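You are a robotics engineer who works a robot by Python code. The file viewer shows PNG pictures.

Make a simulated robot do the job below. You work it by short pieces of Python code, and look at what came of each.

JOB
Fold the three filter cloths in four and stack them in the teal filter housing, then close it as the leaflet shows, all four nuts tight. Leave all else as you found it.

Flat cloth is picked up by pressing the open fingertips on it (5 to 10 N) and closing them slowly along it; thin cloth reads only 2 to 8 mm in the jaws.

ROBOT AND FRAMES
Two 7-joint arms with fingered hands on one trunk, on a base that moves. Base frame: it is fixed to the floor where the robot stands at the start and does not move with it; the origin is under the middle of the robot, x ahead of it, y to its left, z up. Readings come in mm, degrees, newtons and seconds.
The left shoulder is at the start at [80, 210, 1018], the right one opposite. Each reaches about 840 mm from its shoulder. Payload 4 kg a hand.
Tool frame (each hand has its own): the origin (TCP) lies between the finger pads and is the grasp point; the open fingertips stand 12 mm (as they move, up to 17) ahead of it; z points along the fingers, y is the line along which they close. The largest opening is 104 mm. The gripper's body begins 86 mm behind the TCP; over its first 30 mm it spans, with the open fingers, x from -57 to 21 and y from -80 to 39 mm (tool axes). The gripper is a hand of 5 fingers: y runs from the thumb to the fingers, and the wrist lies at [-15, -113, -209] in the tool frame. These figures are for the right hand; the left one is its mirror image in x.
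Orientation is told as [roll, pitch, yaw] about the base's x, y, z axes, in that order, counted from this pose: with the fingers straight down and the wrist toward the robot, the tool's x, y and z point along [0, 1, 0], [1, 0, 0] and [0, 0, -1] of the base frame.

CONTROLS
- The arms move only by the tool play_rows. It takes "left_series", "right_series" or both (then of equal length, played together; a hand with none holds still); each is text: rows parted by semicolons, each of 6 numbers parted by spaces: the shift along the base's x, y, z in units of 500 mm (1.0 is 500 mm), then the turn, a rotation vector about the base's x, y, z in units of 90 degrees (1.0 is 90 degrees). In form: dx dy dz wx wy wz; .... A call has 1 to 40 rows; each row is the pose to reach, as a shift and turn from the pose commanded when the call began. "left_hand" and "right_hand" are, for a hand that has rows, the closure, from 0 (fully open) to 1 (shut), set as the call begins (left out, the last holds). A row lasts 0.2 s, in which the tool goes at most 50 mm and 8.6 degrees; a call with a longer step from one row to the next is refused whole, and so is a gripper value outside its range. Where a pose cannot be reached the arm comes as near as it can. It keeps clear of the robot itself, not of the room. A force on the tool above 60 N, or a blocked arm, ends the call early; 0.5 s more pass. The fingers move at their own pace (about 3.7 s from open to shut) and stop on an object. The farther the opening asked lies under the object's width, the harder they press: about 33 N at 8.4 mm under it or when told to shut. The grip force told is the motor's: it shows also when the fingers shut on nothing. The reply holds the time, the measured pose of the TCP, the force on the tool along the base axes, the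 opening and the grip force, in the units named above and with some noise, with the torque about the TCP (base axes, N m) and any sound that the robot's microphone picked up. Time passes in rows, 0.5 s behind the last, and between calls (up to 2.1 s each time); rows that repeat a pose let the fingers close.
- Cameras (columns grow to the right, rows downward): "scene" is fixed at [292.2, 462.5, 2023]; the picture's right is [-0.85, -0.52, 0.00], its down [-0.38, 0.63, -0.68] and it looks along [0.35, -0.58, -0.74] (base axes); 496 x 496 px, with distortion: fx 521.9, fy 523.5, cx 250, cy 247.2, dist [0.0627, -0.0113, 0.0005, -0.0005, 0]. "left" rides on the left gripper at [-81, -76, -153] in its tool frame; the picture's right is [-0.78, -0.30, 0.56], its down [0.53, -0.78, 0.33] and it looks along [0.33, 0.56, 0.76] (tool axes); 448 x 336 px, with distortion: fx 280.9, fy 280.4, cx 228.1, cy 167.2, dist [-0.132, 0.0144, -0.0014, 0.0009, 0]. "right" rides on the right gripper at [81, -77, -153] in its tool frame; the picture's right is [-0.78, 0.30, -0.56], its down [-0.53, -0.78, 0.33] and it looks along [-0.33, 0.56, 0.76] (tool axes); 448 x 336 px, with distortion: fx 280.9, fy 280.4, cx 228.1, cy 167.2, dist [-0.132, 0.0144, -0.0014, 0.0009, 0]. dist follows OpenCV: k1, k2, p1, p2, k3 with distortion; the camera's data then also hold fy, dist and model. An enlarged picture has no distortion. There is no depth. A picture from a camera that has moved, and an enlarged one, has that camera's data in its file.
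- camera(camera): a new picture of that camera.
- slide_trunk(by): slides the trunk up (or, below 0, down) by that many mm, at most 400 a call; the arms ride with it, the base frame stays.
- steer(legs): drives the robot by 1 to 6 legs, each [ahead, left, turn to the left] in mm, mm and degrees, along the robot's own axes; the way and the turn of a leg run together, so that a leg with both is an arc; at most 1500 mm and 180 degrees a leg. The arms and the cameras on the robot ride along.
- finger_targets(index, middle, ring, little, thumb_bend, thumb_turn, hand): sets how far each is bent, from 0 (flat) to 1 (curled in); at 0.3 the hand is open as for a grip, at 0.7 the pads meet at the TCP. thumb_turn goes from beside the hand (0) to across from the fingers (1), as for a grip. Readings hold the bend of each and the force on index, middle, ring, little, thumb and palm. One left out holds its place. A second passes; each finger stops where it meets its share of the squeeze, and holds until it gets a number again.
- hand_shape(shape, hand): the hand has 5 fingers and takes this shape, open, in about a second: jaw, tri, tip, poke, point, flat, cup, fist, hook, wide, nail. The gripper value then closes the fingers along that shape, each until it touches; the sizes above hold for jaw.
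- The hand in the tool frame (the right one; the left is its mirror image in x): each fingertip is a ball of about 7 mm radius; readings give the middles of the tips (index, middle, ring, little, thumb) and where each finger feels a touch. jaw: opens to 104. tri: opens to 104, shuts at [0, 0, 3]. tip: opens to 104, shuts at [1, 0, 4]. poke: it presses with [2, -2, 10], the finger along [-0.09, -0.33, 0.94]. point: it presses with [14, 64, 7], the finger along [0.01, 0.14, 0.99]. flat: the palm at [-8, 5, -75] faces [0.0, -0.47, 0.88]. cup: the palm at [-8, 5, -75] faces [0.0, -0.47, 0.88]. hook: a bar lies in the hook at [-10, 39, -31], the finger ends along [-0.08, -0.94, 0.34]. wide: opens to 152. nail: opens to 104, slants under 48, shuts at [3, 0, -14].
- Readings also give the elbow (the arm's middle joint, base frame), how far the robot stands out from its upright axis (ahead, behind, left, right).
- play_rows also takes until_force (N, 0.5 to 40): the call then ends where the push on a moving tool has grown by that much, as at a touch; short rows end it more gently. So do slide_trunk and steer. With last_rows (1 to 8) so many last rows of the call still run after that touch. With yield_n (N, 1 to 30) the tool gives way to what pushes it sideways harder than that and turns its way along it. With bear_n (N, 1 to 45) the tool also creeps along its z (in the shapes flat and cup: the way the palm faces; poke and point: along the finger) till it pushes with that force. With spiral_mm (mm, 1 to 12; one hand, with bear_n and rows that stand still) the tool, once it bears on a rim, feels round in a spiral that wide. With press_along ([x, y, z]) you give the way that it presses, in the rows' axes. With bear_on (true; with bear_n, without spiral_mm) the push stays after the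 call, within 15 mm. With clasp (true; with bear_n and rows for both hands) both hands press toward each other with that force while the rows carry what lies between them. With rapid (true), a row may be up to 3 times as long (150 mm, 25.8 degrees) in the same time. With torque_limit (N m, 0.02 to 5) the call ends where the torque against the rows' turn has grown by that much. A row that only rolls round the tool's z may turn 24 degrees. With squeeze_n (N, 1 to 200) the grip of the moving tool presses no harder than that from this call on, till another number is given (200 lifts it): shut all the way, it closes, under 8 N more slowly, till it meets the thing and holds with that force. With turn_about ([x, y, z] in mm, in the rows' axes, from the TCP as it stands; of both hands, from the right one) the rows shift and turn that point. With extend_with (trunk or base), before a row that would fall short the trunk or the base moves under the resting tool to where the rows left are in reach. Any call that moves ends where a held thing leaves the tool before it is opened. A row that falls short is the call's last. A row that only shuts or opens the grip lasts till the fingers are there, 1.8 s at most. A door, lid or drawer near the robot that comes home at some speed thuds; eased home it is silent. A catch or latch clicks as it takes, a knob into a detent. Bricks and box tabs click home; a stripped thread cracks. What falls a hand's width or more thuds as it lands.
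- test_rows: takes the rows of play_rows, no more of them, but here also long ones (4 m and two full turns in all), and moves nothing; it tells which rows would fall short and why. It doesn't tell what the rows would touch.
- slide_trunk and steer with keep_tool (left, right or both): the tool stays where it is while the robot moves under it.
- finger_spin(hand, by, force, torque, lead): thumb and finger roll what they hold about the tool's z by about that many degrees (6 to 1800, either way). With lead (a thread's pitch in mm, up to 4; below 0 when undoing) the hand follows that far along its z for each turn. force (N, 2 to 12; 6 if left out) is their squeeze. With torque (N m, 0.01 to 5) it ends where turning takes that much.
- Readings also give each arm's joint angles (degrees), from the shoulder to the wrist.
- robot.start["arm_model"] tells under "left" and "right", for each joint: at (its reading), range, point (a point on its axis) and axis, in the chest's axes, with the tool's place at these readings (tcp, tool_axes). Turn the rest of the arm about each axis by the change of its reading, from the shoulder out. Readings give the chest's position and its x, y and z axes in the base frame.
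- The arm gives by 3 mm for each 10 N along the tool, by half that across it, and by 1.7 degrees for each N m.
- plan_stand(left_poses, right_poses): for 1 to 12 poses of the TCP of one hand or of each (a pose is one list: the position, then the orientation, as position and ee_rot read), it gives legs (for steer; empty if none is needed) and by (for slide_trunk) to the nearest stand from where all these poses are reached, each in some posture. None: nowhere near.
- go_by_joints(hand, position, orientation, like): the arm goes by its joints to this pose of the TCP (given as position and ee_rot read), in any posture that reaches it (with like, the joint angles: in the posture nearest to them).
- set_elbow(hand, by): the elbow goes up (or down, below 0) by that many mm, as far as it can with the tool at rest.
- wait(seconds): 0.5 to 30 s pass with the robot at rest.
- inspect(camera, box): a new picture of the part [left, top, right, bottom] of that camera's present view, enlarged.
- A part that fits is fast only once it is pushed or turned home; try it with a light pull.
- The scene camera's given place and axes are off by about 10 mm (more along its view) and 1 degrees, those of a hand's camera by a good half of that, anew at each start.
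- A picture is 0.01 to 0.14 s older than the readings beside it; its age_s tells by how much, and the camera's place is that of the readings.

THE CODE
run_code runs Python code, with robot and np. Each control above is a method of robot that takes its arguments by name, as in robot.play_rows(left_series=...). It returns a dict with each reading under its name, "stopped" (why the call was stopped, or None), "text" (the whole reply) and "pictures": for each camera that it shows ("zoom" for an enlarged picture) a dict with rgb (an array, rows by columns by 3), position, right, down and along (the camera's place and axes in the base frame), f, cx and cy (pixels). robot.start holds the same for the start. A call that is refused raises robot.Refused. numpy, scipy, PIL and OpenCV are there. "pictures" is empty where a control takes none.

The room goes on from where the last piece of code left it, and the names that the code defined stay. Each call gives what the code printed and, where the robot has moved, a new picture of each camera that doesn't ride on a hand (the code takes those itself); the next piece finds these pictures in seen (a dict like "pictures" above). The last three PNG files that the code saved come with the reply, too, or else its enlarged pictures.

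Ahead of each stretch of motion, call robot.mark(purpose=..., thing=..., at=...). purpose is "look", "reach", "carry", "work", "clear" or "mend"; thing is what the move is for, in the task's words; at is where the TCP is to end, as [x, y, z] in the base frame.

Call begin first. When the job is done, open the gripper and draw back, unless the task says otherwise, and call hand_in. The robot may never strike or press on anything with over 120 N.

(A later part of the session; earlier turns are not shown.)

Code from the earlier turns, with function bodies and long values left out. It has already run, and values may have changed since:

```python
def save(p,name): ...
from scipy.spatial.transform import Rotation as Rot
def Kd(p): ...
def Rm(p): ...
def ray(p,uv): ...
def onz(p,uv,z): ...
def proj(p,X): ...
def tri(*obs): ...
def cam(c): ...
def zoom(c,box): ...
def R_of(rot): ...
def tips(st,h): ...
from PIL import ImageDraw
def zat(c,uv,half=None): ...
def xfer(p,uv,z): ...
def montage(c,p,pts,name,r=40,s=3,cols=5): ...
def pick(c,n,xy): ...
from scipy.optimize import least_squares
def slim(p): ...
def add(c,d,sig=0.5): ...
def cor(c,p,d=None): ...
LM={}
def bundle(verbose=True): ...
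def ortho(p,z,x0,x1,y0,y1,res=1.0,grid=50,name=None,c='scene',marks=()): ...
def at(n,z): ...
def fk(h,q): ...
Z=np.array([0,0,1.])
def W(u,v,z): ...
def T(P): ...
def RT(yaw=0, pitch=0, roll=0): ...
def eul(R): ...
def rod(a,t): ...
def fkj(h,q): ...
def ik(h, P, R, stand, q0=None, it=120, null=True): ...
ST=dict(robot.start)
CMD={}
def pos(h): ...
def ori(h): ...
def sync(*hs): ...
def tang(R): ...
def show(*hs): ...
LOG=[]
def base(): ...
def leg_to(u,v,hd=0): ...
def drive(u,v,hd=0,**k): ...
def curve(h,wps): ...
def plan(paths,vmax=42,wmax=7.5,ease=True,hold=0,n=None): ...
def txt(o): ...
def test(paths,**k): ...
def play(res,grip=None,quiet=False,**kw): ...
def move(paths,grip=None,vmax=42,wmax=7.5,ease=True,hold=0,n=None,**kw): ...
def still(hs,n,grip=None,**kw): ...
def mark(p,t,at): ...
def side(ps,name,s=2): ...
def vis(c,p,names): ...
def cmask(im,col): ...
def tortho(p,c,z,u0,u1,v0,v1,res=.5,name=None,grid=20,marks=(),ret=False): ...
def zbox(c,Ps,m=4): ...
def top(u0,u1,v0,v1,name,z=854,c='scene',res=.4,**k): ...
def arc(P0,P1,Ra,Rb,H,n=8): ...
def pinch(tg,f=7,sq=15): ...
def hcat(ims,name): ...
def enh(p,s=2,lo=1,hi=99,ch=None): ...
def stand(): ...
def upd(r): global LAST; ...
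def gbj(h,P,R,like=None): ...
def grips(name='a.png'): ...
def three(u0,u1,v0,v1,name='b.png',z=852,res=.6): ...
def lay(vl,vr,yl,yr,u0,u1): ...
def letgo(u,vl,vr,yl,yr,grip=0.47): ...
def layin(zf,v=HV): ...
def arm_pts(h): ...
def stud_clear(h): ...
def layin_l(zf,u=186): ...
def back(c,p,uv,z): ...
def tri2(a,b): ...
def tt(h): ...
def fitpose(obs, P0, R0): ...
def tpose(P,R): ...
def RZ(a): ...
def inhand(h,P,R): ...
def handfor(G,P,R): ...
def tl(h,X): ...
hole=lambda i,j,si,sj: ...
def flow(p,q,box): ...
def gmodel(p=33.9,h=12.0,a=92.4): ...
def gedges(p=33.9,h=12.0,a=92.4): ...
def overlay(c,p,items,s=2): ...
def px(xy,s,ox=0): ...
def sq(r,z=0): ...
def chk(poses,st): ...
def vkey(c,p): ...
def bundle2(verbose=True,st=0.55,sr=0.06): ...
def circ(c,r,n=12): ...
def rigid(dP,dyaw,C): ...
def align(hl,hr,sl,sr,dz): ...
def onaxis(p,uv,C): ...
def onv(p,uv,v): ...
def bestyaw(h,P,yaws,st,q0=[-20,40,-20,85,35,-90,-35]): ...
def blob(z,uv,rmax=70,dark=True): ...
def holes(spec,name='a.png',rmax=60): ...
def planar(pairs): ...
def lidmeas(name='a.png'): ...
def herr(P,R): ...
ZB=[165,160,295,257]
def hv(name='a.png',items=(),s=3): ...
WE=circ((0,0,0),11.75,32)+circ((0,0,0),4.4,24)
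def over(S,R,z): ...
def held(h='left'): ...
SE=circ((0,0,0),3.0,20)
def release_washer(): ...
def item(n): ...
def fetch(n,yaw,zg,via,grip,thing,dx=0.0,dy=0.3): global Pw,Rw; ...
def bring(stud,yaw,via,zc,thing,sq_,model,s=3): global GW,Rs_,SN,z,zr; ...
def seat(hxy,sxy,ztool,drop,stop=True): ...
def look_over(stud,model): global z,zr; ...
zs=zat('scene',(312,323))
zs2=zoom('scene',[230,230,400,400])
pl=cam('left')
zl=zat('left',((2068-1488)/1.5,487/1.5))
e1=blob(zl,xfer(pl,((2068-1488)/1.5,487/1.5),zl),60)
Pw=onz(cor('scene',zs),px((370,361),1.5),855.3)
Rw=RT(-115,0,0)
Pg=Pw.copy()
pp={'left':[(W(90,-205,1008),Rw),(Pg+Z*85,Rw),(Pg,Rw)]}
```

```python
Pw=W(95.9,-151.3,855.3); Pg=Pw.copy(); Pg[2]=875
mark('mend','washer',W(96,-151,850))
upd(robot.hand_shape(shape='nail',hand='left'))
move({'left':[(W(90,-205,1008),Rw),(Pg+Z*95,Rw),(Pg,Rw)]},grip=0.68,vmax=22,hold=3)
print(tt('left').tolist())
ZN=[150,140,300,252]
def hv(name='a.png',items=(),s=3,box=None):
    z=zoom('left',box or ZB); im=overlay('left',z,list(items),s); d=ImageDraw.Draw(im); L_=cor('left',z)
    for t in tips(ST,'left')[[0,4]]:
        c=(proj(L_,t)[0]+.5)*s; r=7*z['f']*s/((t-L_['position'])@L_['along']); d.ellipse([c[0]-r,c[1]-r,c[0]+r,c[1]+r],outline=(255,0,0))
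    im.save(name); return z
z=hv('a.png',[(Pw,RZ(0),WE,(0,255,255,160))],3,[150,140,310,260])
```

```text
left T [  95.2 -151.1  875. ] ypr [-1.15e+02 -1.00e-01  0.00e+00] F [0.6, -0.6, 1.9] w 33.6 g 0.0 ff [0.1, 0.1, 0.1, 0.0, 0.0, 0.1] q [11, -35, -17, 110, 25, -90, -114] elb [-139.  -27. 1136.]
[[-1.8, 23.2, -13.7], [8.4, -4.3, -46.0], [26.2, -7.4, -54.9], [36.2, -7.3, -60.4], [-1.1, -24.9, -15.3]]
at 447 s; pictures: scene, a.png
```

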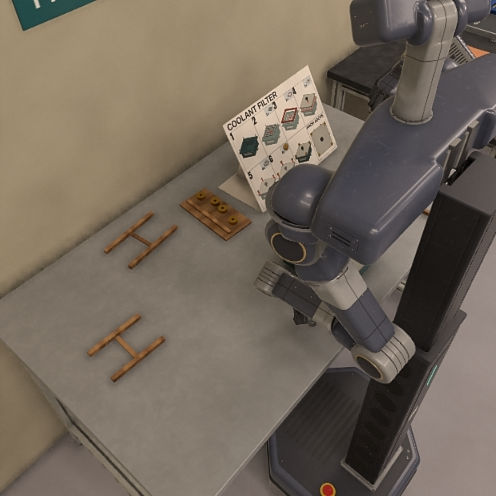

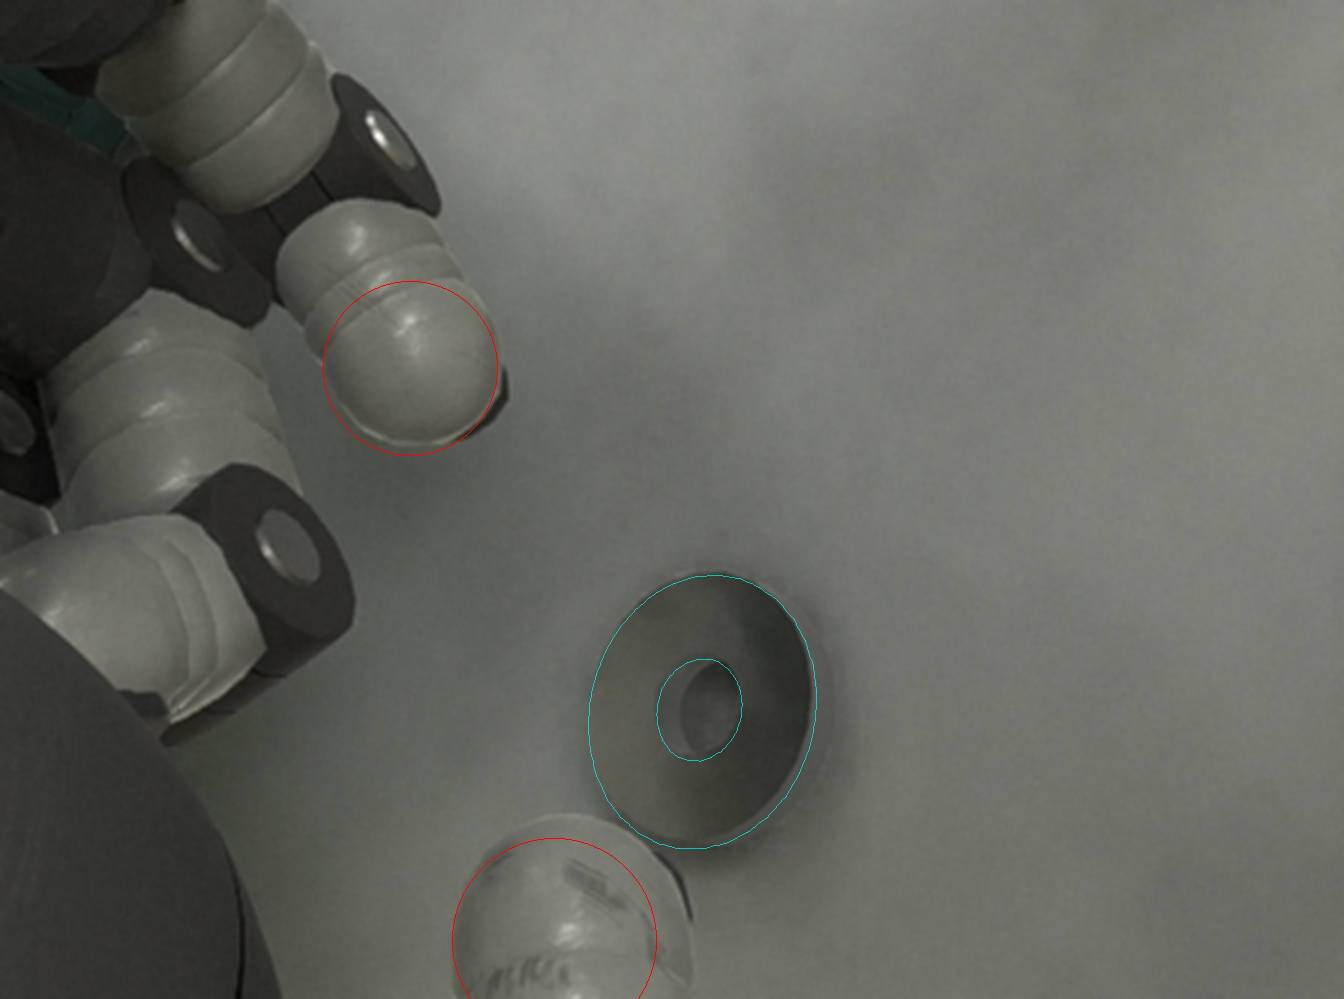

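```python
sync('left'); Pg=Pw+2.0*Rw[:,0]+0.8*Rw[:,1]; Pg[2]=849.5
move({'left':[(Pg,Rw)]},vmax=8)
still(['left'],4,bear_n=3); print(ST.get('left_touch'))
still(['left'],4,grip=1.0,squeeze_n=5,bear_n=3)
print(tt('left')[[0,4]].tolist(),ST.get('left_touch'))
z=hv('a.png',[(Pw,RZ(0),WE,(0,255,255,160))],2,[140,130,300,250])
```

```text
left T [  97.7 -152.4  849.4] ypr [-1.15e+02 -1.00e-01  0.00e+00] F [0.8, -1.2, 0.5] w 33.6 g 0.1 ff [0.1, 0.1, 0.0, 0.0, 0.1, 0.0] q [11, -33, -17, 104, 25, -87, -115] elb [-132.  -26. 1131.]
left T [  98.3 -152.6  846.4] ypr [-1.15e+02 -1.00e-01  0.00e+00] F [-0.6, -1.1, 0.0] w 33.6 g 0.1 ff [0.0, 0.0, 0.1, 0.0, 0.1, 0.0] q [11, -33, -17, 104, 25, -86, -115] elb [-131.  -25. 1130.]
[[-0.2, 11.3, 3.9], None, None, None, [-0.8, -9.9, 2.9]]
>> stopped in row 3 (left hand): the held thing left the tool; the commanded pose is now the measured one ['stopped in row 3 (left hand): the held thing left the tool; the commanded pose is now the measured one']
left T [  97.9 -152.9  847.1] ypr [-1.15e+02 -1.00e-01  0.00e+00] F [0.4, -0.4, 1.7] w 2.5 g 0.0 ff [1.7, 0.0, 0.1, 0.0, 0.0, 0.1] q [11, -33, -17, 104, 25, -86, -115] elb [-131.  -25. 1130.]
[[-4.0, 4.6, -13.2], [-2.6, -9.8, -14.7]] [[-6.9, 6.1, -7.2], None, None, None, None]
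at 451 s; pictures: scene, a.png
```

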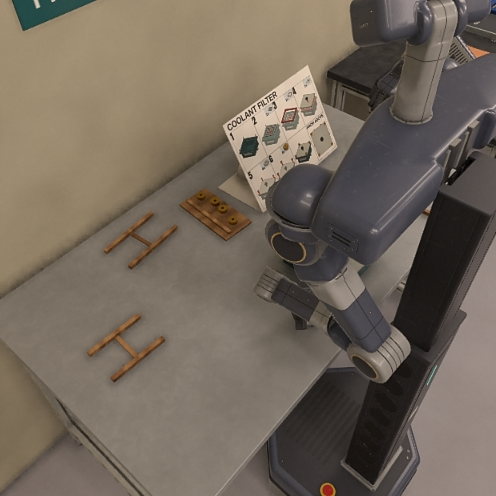

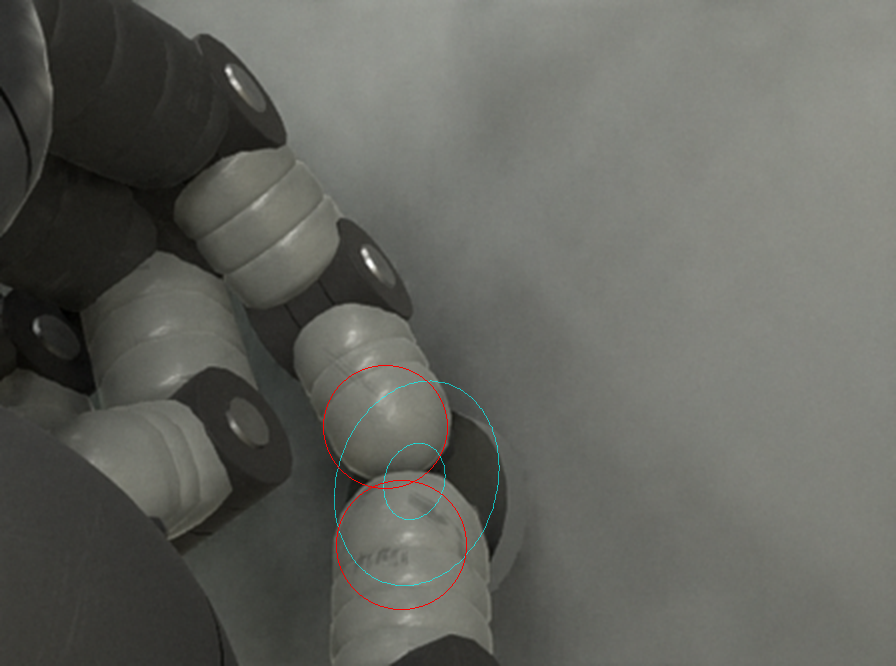

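```python
sync('left'); P0,R0=CMD['left']
move({'left':[(P0+Z*3,Rw)]},n=1,hold=4,grip=0.67,ease=False)
z=hv('a.png',[(Pw,RZ(0),WE,(0,255,255,160))],3,[140,130,300,250])
```

```text
left T [  97.6 -152.8  849. ] ypr [-1.15e+02 -1.00e-01  0.00e+00] F [0.4, -1.2, 0.0] w 34.4 g 0.2 ff [0.0, 0.0, 0.0, 0.0, 0.0, 0.0] q [11, -33, -17, 104, 25, -86, -115] elb [-132.  -26. 1131.]
at 453 s; pictures: scene, a.png
```

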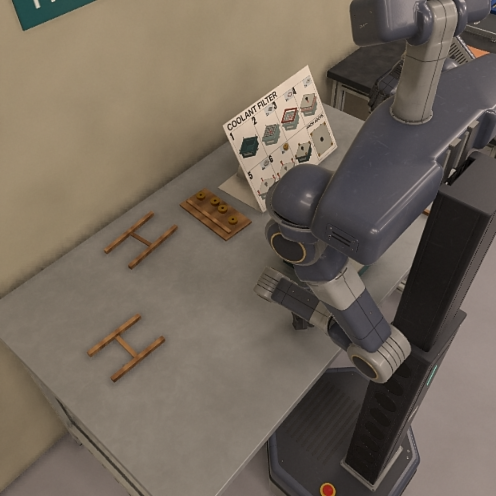

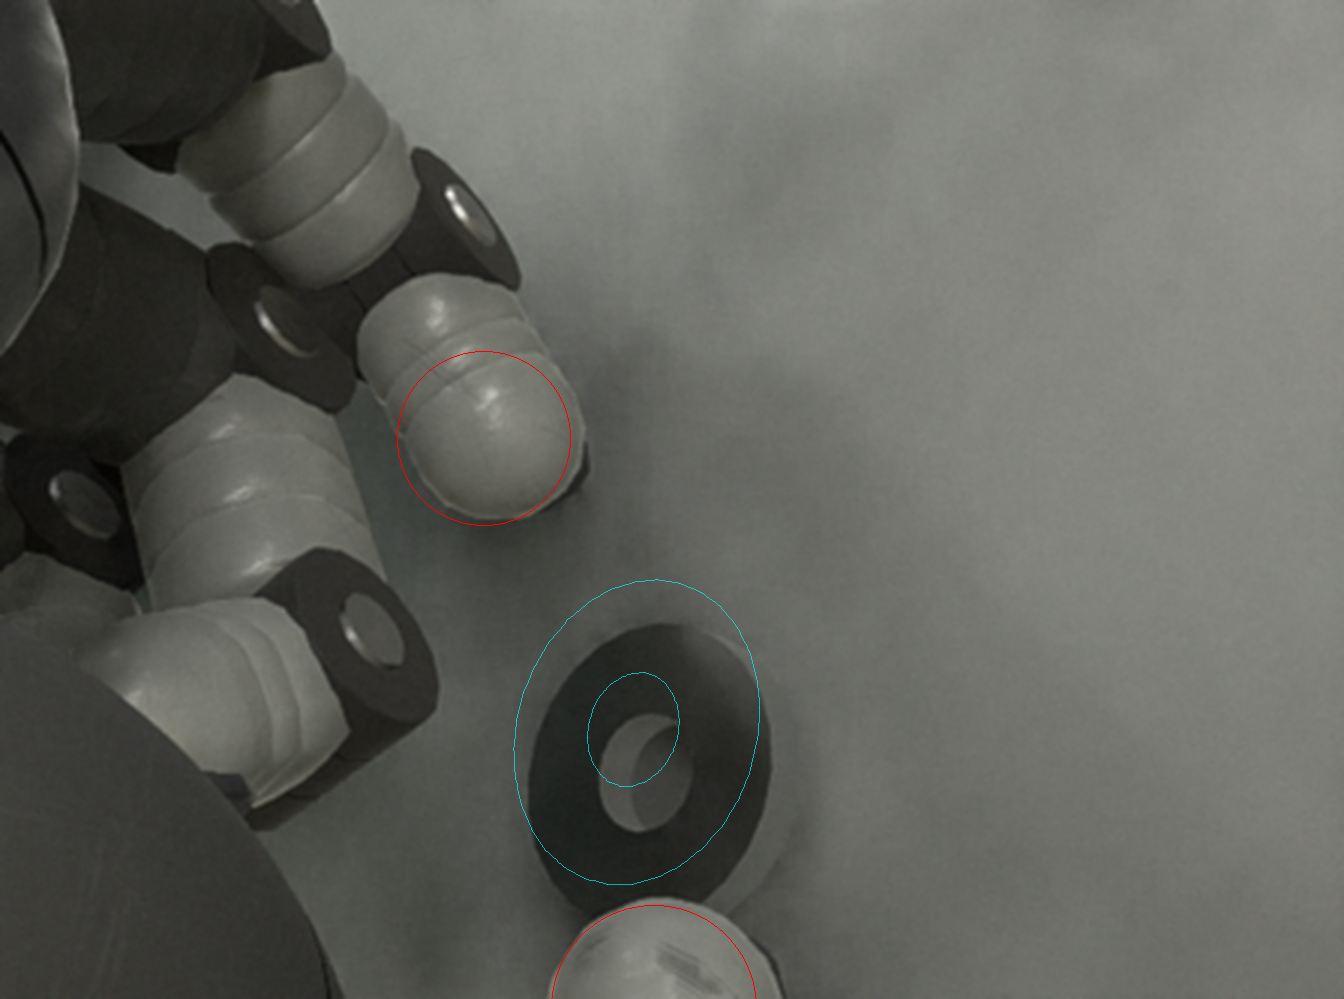

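```python
Pw=onz(cor('left',z),px((646,772),3),855.0); print(T(Pw))
sync('left'); Pg=Pw+2.3*Rw[:,0]+0.8*Rw[:,1]; Pg[2]=844.5
move({'left':[(Pg+Z*3,Rw),(Pg,Rw)]},vmax=4,ease=False)
still(['left'],6,bear_n=4); print(ST.get('left_touch'),tt('left')[[0,4]].tolist())
ff=ST['left_finger forces']
if ff[0]+ff[4]>1.5:
    still(['left'],4,grip=1.0,squeeze_n=5,bear_n=4)
    print(tt('left')[[0,4]].tolist(),ST.get('left_touch'))
z=hv('a.png',[(Pw,RZ(0),WE,(0,255,255,160))],3,[140,130,300,250])
```

```text
[  97.56126398 -148.15162244  855.        ]
left T [  99.7 -149.9  845. ] ypr [-1.15e+02 -1.00e-01  0.00e+00] F [0.8, -1.4, 0.3] w 34.4 g 0.1 ff [0.0, 0.0, 0.0, 0.0, 0.1, 0.0] q [11, -33, -16, 103, 26, -86, -116] elb [-129.  -25. 1129.]
left T [  99.9 -150.   843.3] ypr [-115.   -0.    0.] F [-0.7, -1.6, 4.2] w 34.6 g 0.1 ff [2.9, 0.0, 0.0, 0.0, 0.0, 0.0] q [11, -32, -16, 103, 26, -86, -116] elb [-129.  -25. 1128.]
[[-4.8, 21.1, -6.9], None, None, None, None] [[-1.6, 24.6, -14.3], [-2.6, -24.3, -15.2]]
left T [ 100.3 -149.7  843.6] ypr [-1.149e+02 -1.000e-01  0.000e+00] F [-0.1, -0.3, 5.6] w 16.1 g 4.7 ff [7.5, 0.0, 0.1, 0.0, 7.3, 0.0] q [11, -32, -16, 103, 26, -86, -116] elb [-129.  -25. 1128.]
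[[-3.0, 15.2, -12.8], [-3.1, -16.8, -15.6]] [[-0.8, 9.9, -8.4], None, None, None, [-1.9, -11.8, -9.3]]
at 457 s; pictures: scene, a.png
```

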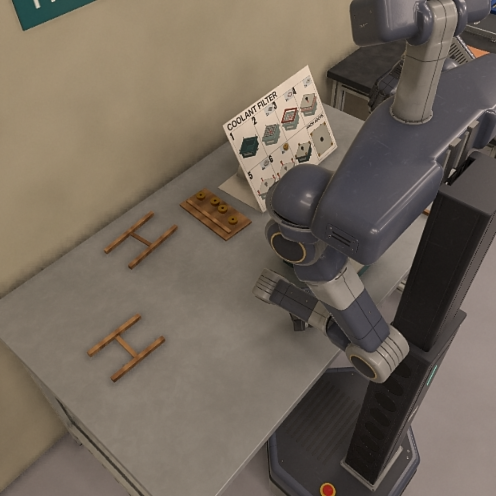

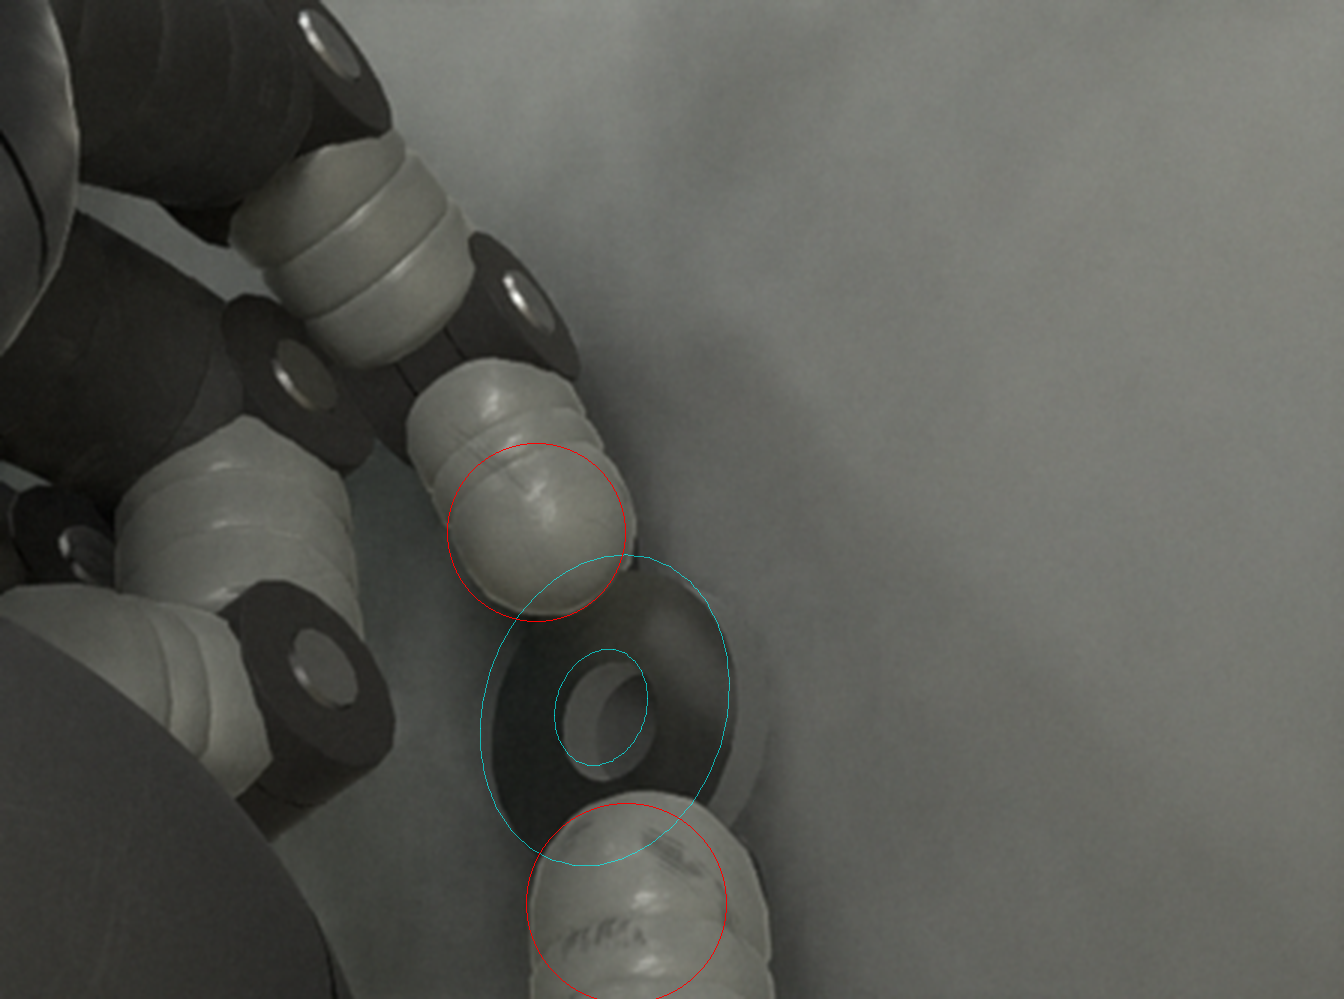

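```python
P0,R0=CMD['left']; mark('carry','washer',LM['s_nl']-Z*25)
move({'left':[(P0+Z*32,None)]},vmax=8,ease=False,hold=2)
print(tt('left')[[0,4]].tolist(),ST.get('left_touch'))
GW=(np.array([-2.3,-1.8,-11.2]),np.diag([1.,-1,-1]))
z=hv('a.png',[held()+(WE,(0,255,255,160))],3,[140,130,300,250])
```

```text
left T [  99.4 -149.7  874.6] ypr [-1.15e+02 -1.00e-01  0.00e+00] F [0.6, -0.4, -1.6] w 15.4 g 4.8 ff [4.9, 0.2, 0.1, 0.0, 4.9, 0.0] q [10, -34, -16, 110, 25, -90, -113] elb [-136.  -23. 1133.]
[[-3.0, 15.2, -12.8], [-3.1, -16.8, -15.6]] [[1.4, 10.2, -8.3], None, None, None, [1.5, -11.9, -6.2]]
at 458 s; pictures: scene, a.png
```

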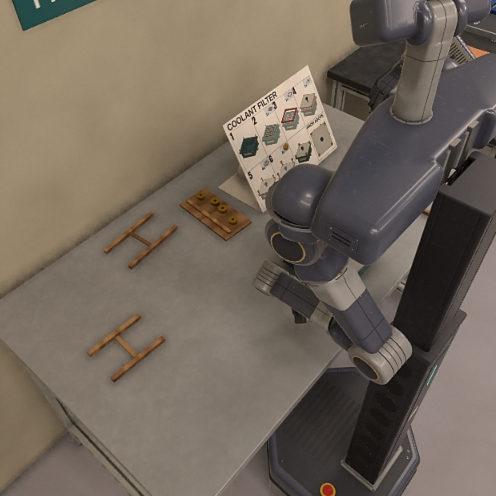

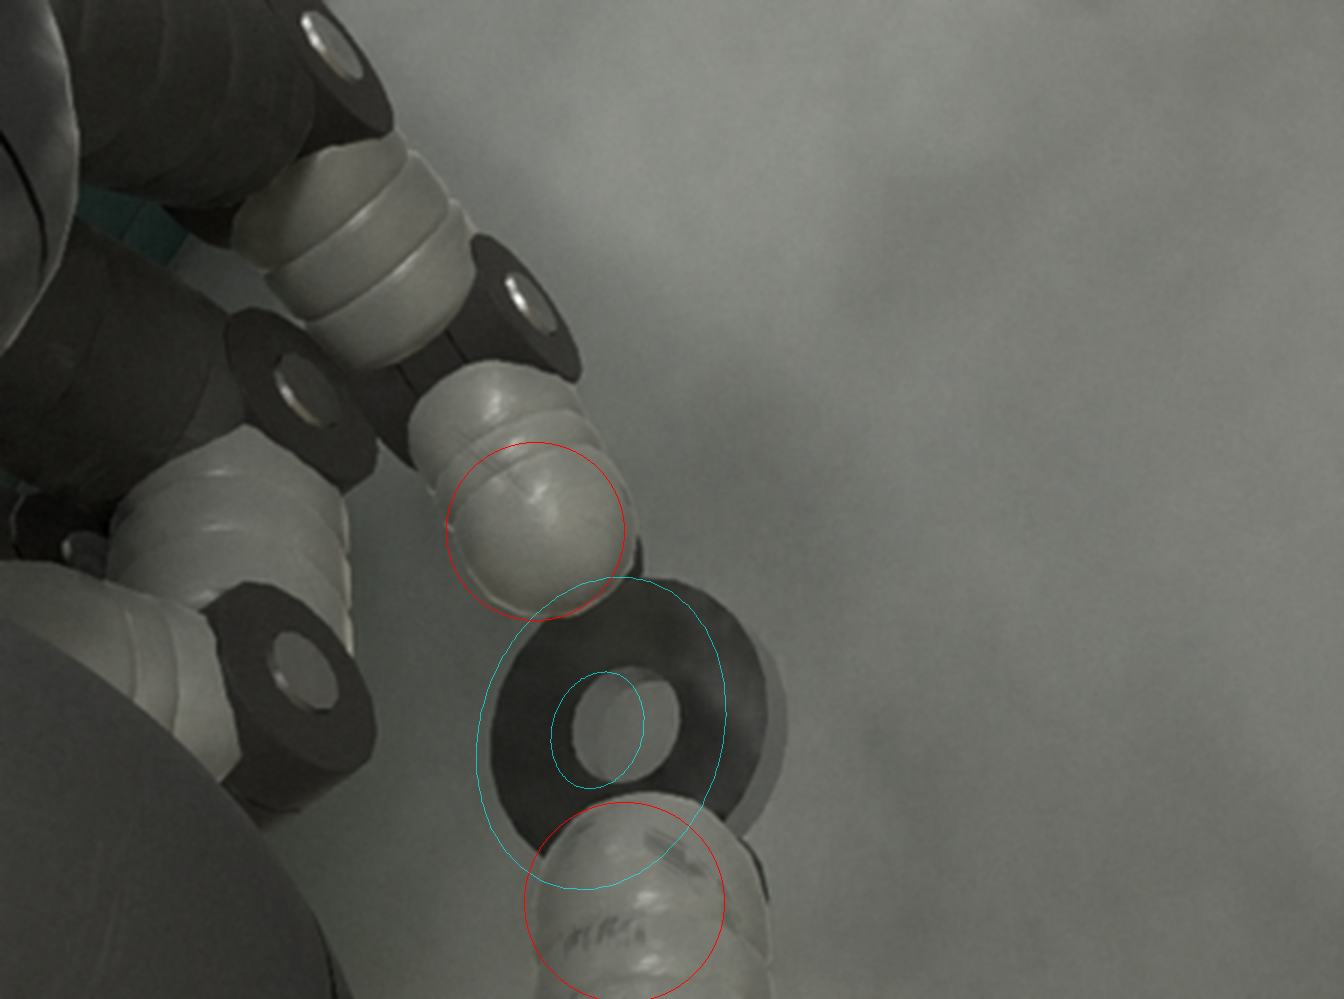

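```python
def fitcirc(obs,P0,n0,prior=None):
    # obs: (corrected pic, uv, radius, depth below top)
    def f(x):
        P=P0+x[:3]; n=Rot.from_rotvec([x[3]/20,x[4]/20,0]).apply(n0); r=[]
        for p,uv,rad,dep in obs:
            o,v=ray(p,uv); C=P-n*dep; X=o+v*((C-o)@n)/(v@n); r.append((np.linalg.norm(X-C)-rad)/0.15)
        if prior: r+=list(prior(P,n))
        return np.array(r)
    s=least_squares(f,np.zeros(5)); x=s.x
    return P0+x[:3],Rot.from_rotvec([x[3]/20,x[4]/20,0]).apply(n0),(f(x)*0.15).round(2)
L_=cor('left',z)
ob=[(L_,px(q,3),11.5,0) for q in[(491,740),(515,655),(660,577),(722,602),(767,710),(748,788),(535,845)]]+[(L_,px(q,3),4.45,0) for q in[(573,735),(680,712),(635,665),(620,783),(590,682),(665,762)]]+[(L_,px(q,3),11.5,4) for q in[(789,720),(770,797)]]
Ph,nn,e=fitcirc(ob,held()[0],Z.copy(),lambda P,n:[(tl('left',P)[1]+1.0)/0.6]); print(tl('left',Ph),(nn@ori('left')).round(2),np.degrees(np.arccos(nn[2])),e)
z0=z; upd(robot.wait(seconds=1.0)); z=zoom('left',[140,130,300,250]); print(flow(z0,z,(185,215,235,265)),flow(z0,z,(215,190,260,240)),ST.get('left_touch'))
zs=zat('scene',proj(cor('scene',cam('scene')),Ph)[0]); side([z,zs],'a.png',2)
```

```text
[-3.9 -1.7 -9.6] [-0.18 -0.08 -0.98] 11.213484729361749 [ 0.04 -0.03 -0.13  0.09 -0.04 -0.1  -0.12  0.05  0.01 -0.04  0.07  0.17
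  0.11  0.12  0.01 -0.18]
((0, 0), 1.0) ((0, 0), 1.0) [[1.0, 10.4, -7.3], None, None, None, [0.7, -10.9, -7.1]]
at 459 s; pictures: scene, a.png
```

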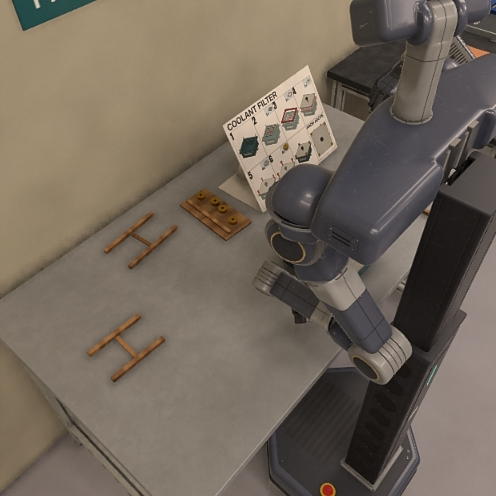

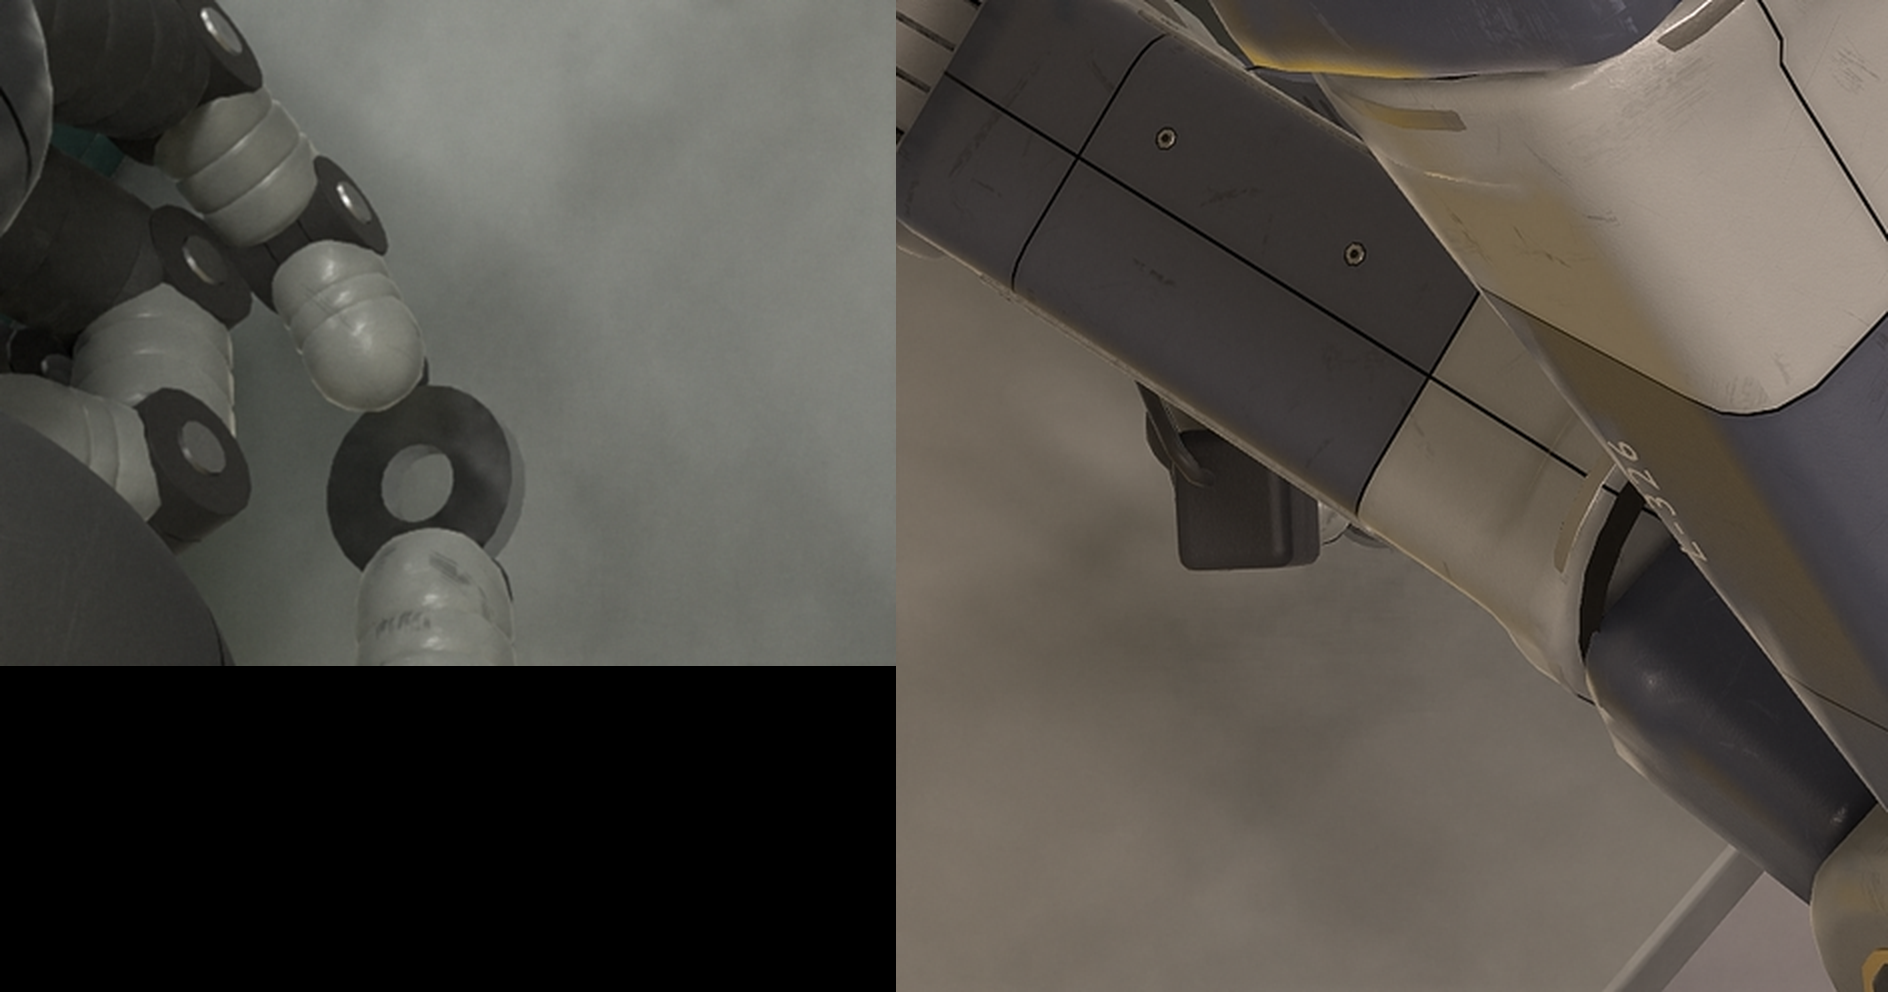

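```python
def lev(n):  # rotation that stands n upright
    ax=np.cross(n,Z); s=np.linalg.norm(ax); return Rot.from_rotvec(ax/s*np.arcsin(s)).as_matrix() if s>1e-6 else np.eye(3)
sync('left'); P0,R0=CMD['left']; Rc=lev(nn); Rs_=Rc@R0
GW=((Ph-P0)@R0,Rs_.T@RZ(0)); print(tang(Rs_))
def at(X): return X-Rs_@GW[0]
S=LM['s_nl'].copy(); S[2]=1003
pp={'left':[(W(99,-152,940),Rot.from_rotvec(Rot.from_matrix(Rc).as_rotvec()*.5).as_matrix()@R0),(at(W(96,-180,1000)),Rs_),(at(W(88,-240,1010)),Rs_),(at(S),Rs_)]}
test({'left':pp['left']+[(at(S-Z*45),Rs_)]})
move(pp,vmax=15,wmax=2,hold=1)
print(ST.get('left_touch'))
ZN=[150,140,290,245]
z=hv('a.png',[held()+(WE,(0,255,255,110)),(LM['s_nl'],RZ(0),SE,(255,0,255,140))],3,ZN)
```

```text
[-115.43011146   -4.69839672  -10.23902837]
8 rows: every row is in reach
left fingertips at the last pose, as now bent (base frame): [[535.0, -373.0, 960.0], [559.0, -372.0, 1002.0], [575.0, -379.0, 1006.0], [586.0, -387.0, 1009.0], [554.0, -347.0, 964.0]]
>> stopped in row 11 (left hand): the held thing left the tool; the commanded pose is now the measured one ['heard: thud', 'stopped in row 11 (left hand): the held thing left the tool; the commanded pose is now the measured one']
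left T [  96.8 -195.4  994.3] ypr [-115.5   -4.6  -10.2] F [1.4, 0.3, -0.6] w 4.5 g 0.1 ff [0.0, 0.0, 0.1, 0.0, 0.1, 0.0] q [11, -19, -44, 123, 22, -112, -72] elb [ -65.   -6. 1092.]
[[1.0, 10.4, -7.3], None, None, None, [0.7, -10.9, -7.1]]
at 462 s; pictures: scene, a.png
```

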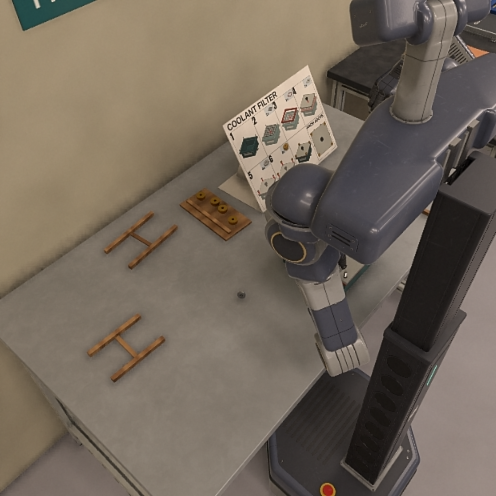

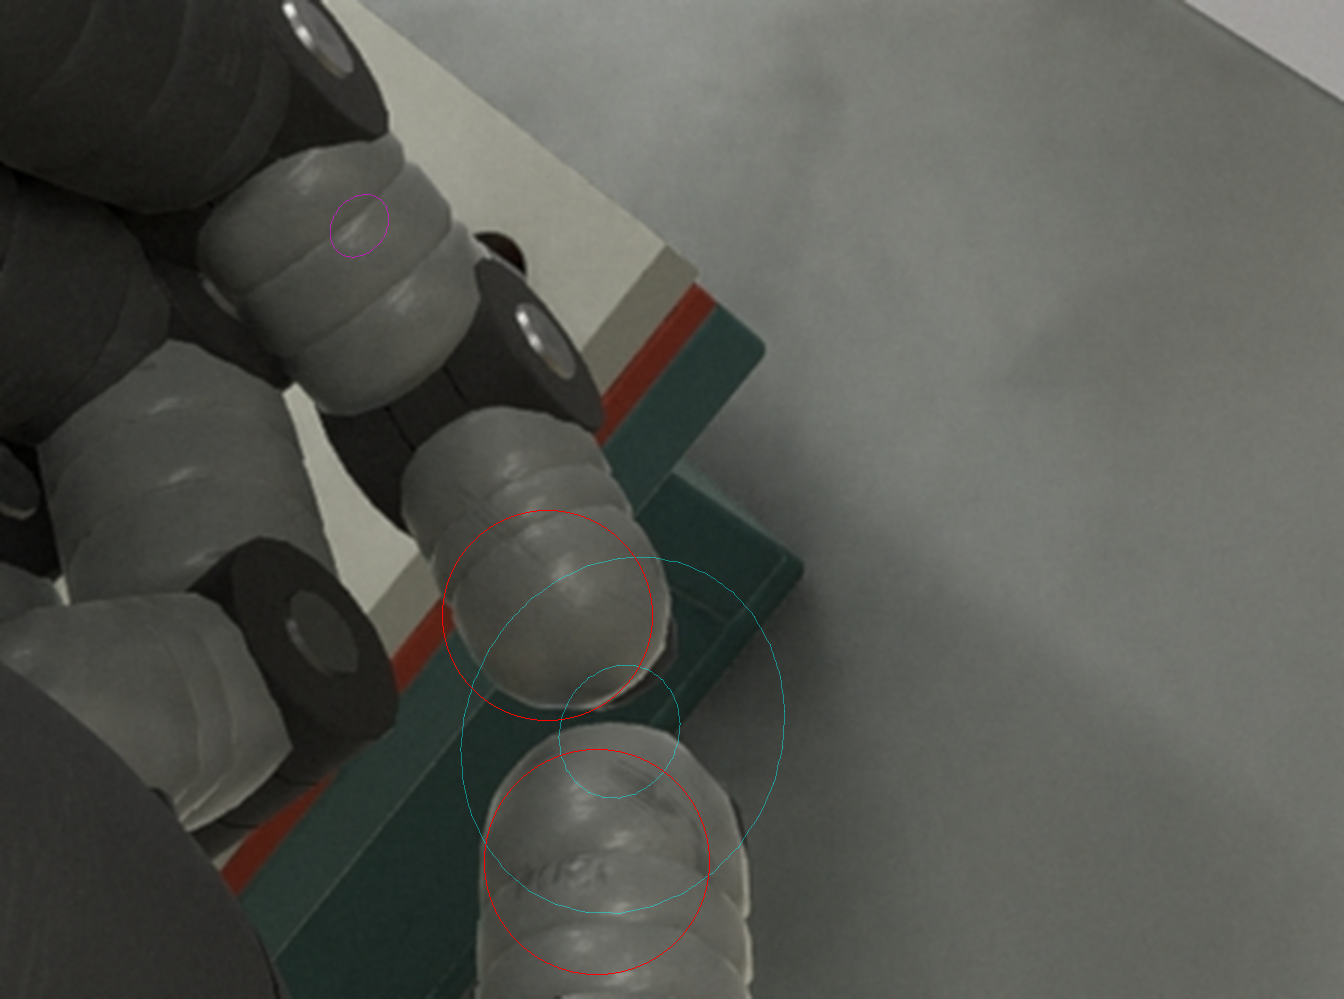

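```python
ps=cam('scene'); zs=zat('scene',(241,295)); side([zs,ps],'a.png',2)
print(T(onz(cor('scene',ps),(241,295),855)))
for l in LOG[-4:]: print(l['time_s'],l['left_joint angles'],l['left_force'],l['left_ft_torque'])
```

```text
[298.23059226 -93.98095152 855.        ]
456.7 [10.7, -32.5, -16.1, 103.0, 25.7, -86.2, -116.0] [-0.1, -0.3, 5.6] [0.06, -0.02, 0.07]
458.2 [9.8, -34.0, -16.5, 109.6, 25.3, -90.4, -112.8] [0.6, -0.4, -1.6] [0.1, 0.27, 0.13]
459.2 [9.8, -33.9, -16.5, 109.5, 25.4, -90.4, -112.8] [0.5, -0.5, -1.7] [0.11, 0.25, 0.12]
461.7 [11.2, -19.1, -44.5, 122.9, 21.9, -112.5, -71.6] [1.4, 0.3, -0.6] [0.16, 0.3, 0.05]
at 462 s; pictures: a.png
```

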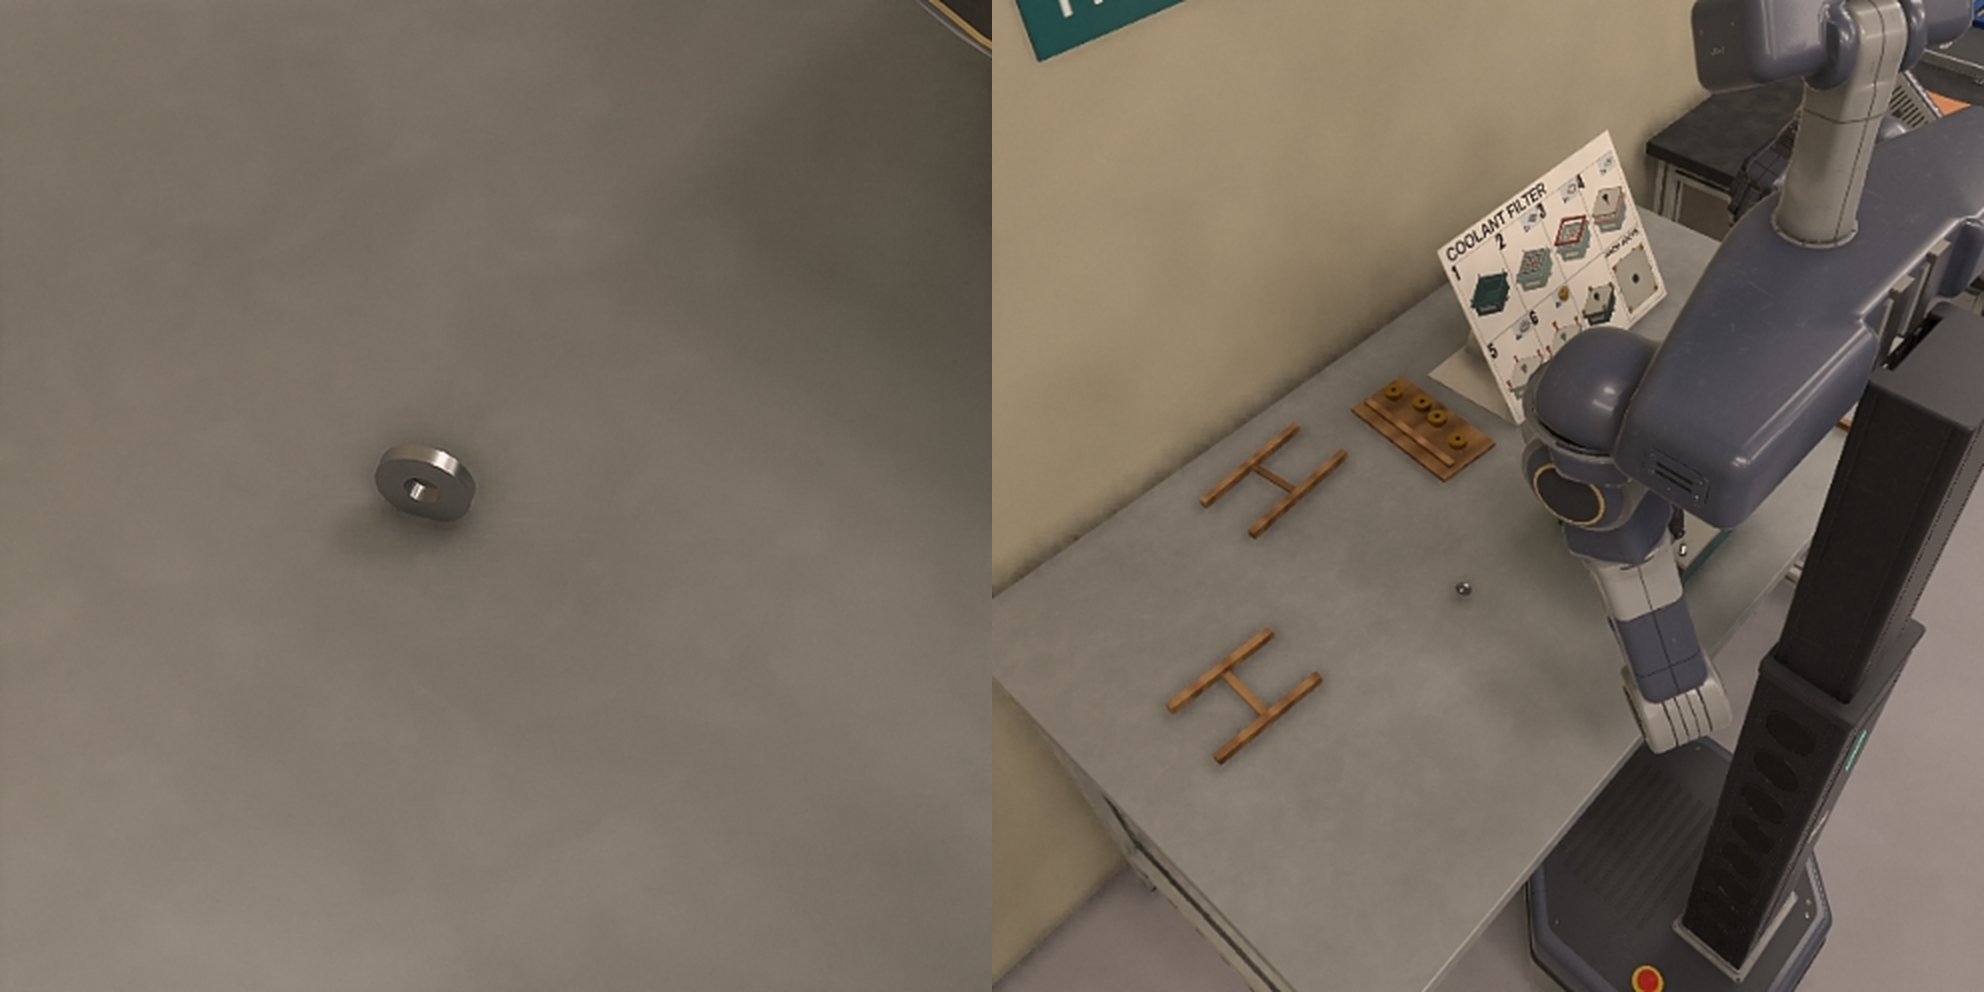

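```python
upd(robot.wait(seconds=2.5)); ps=cam('scene'); zs=zoom('scene',[130,200,310,380]); side([zs,ps],'a.png',2)
```

```text
at 465 s; pictures: scene, a.png
```

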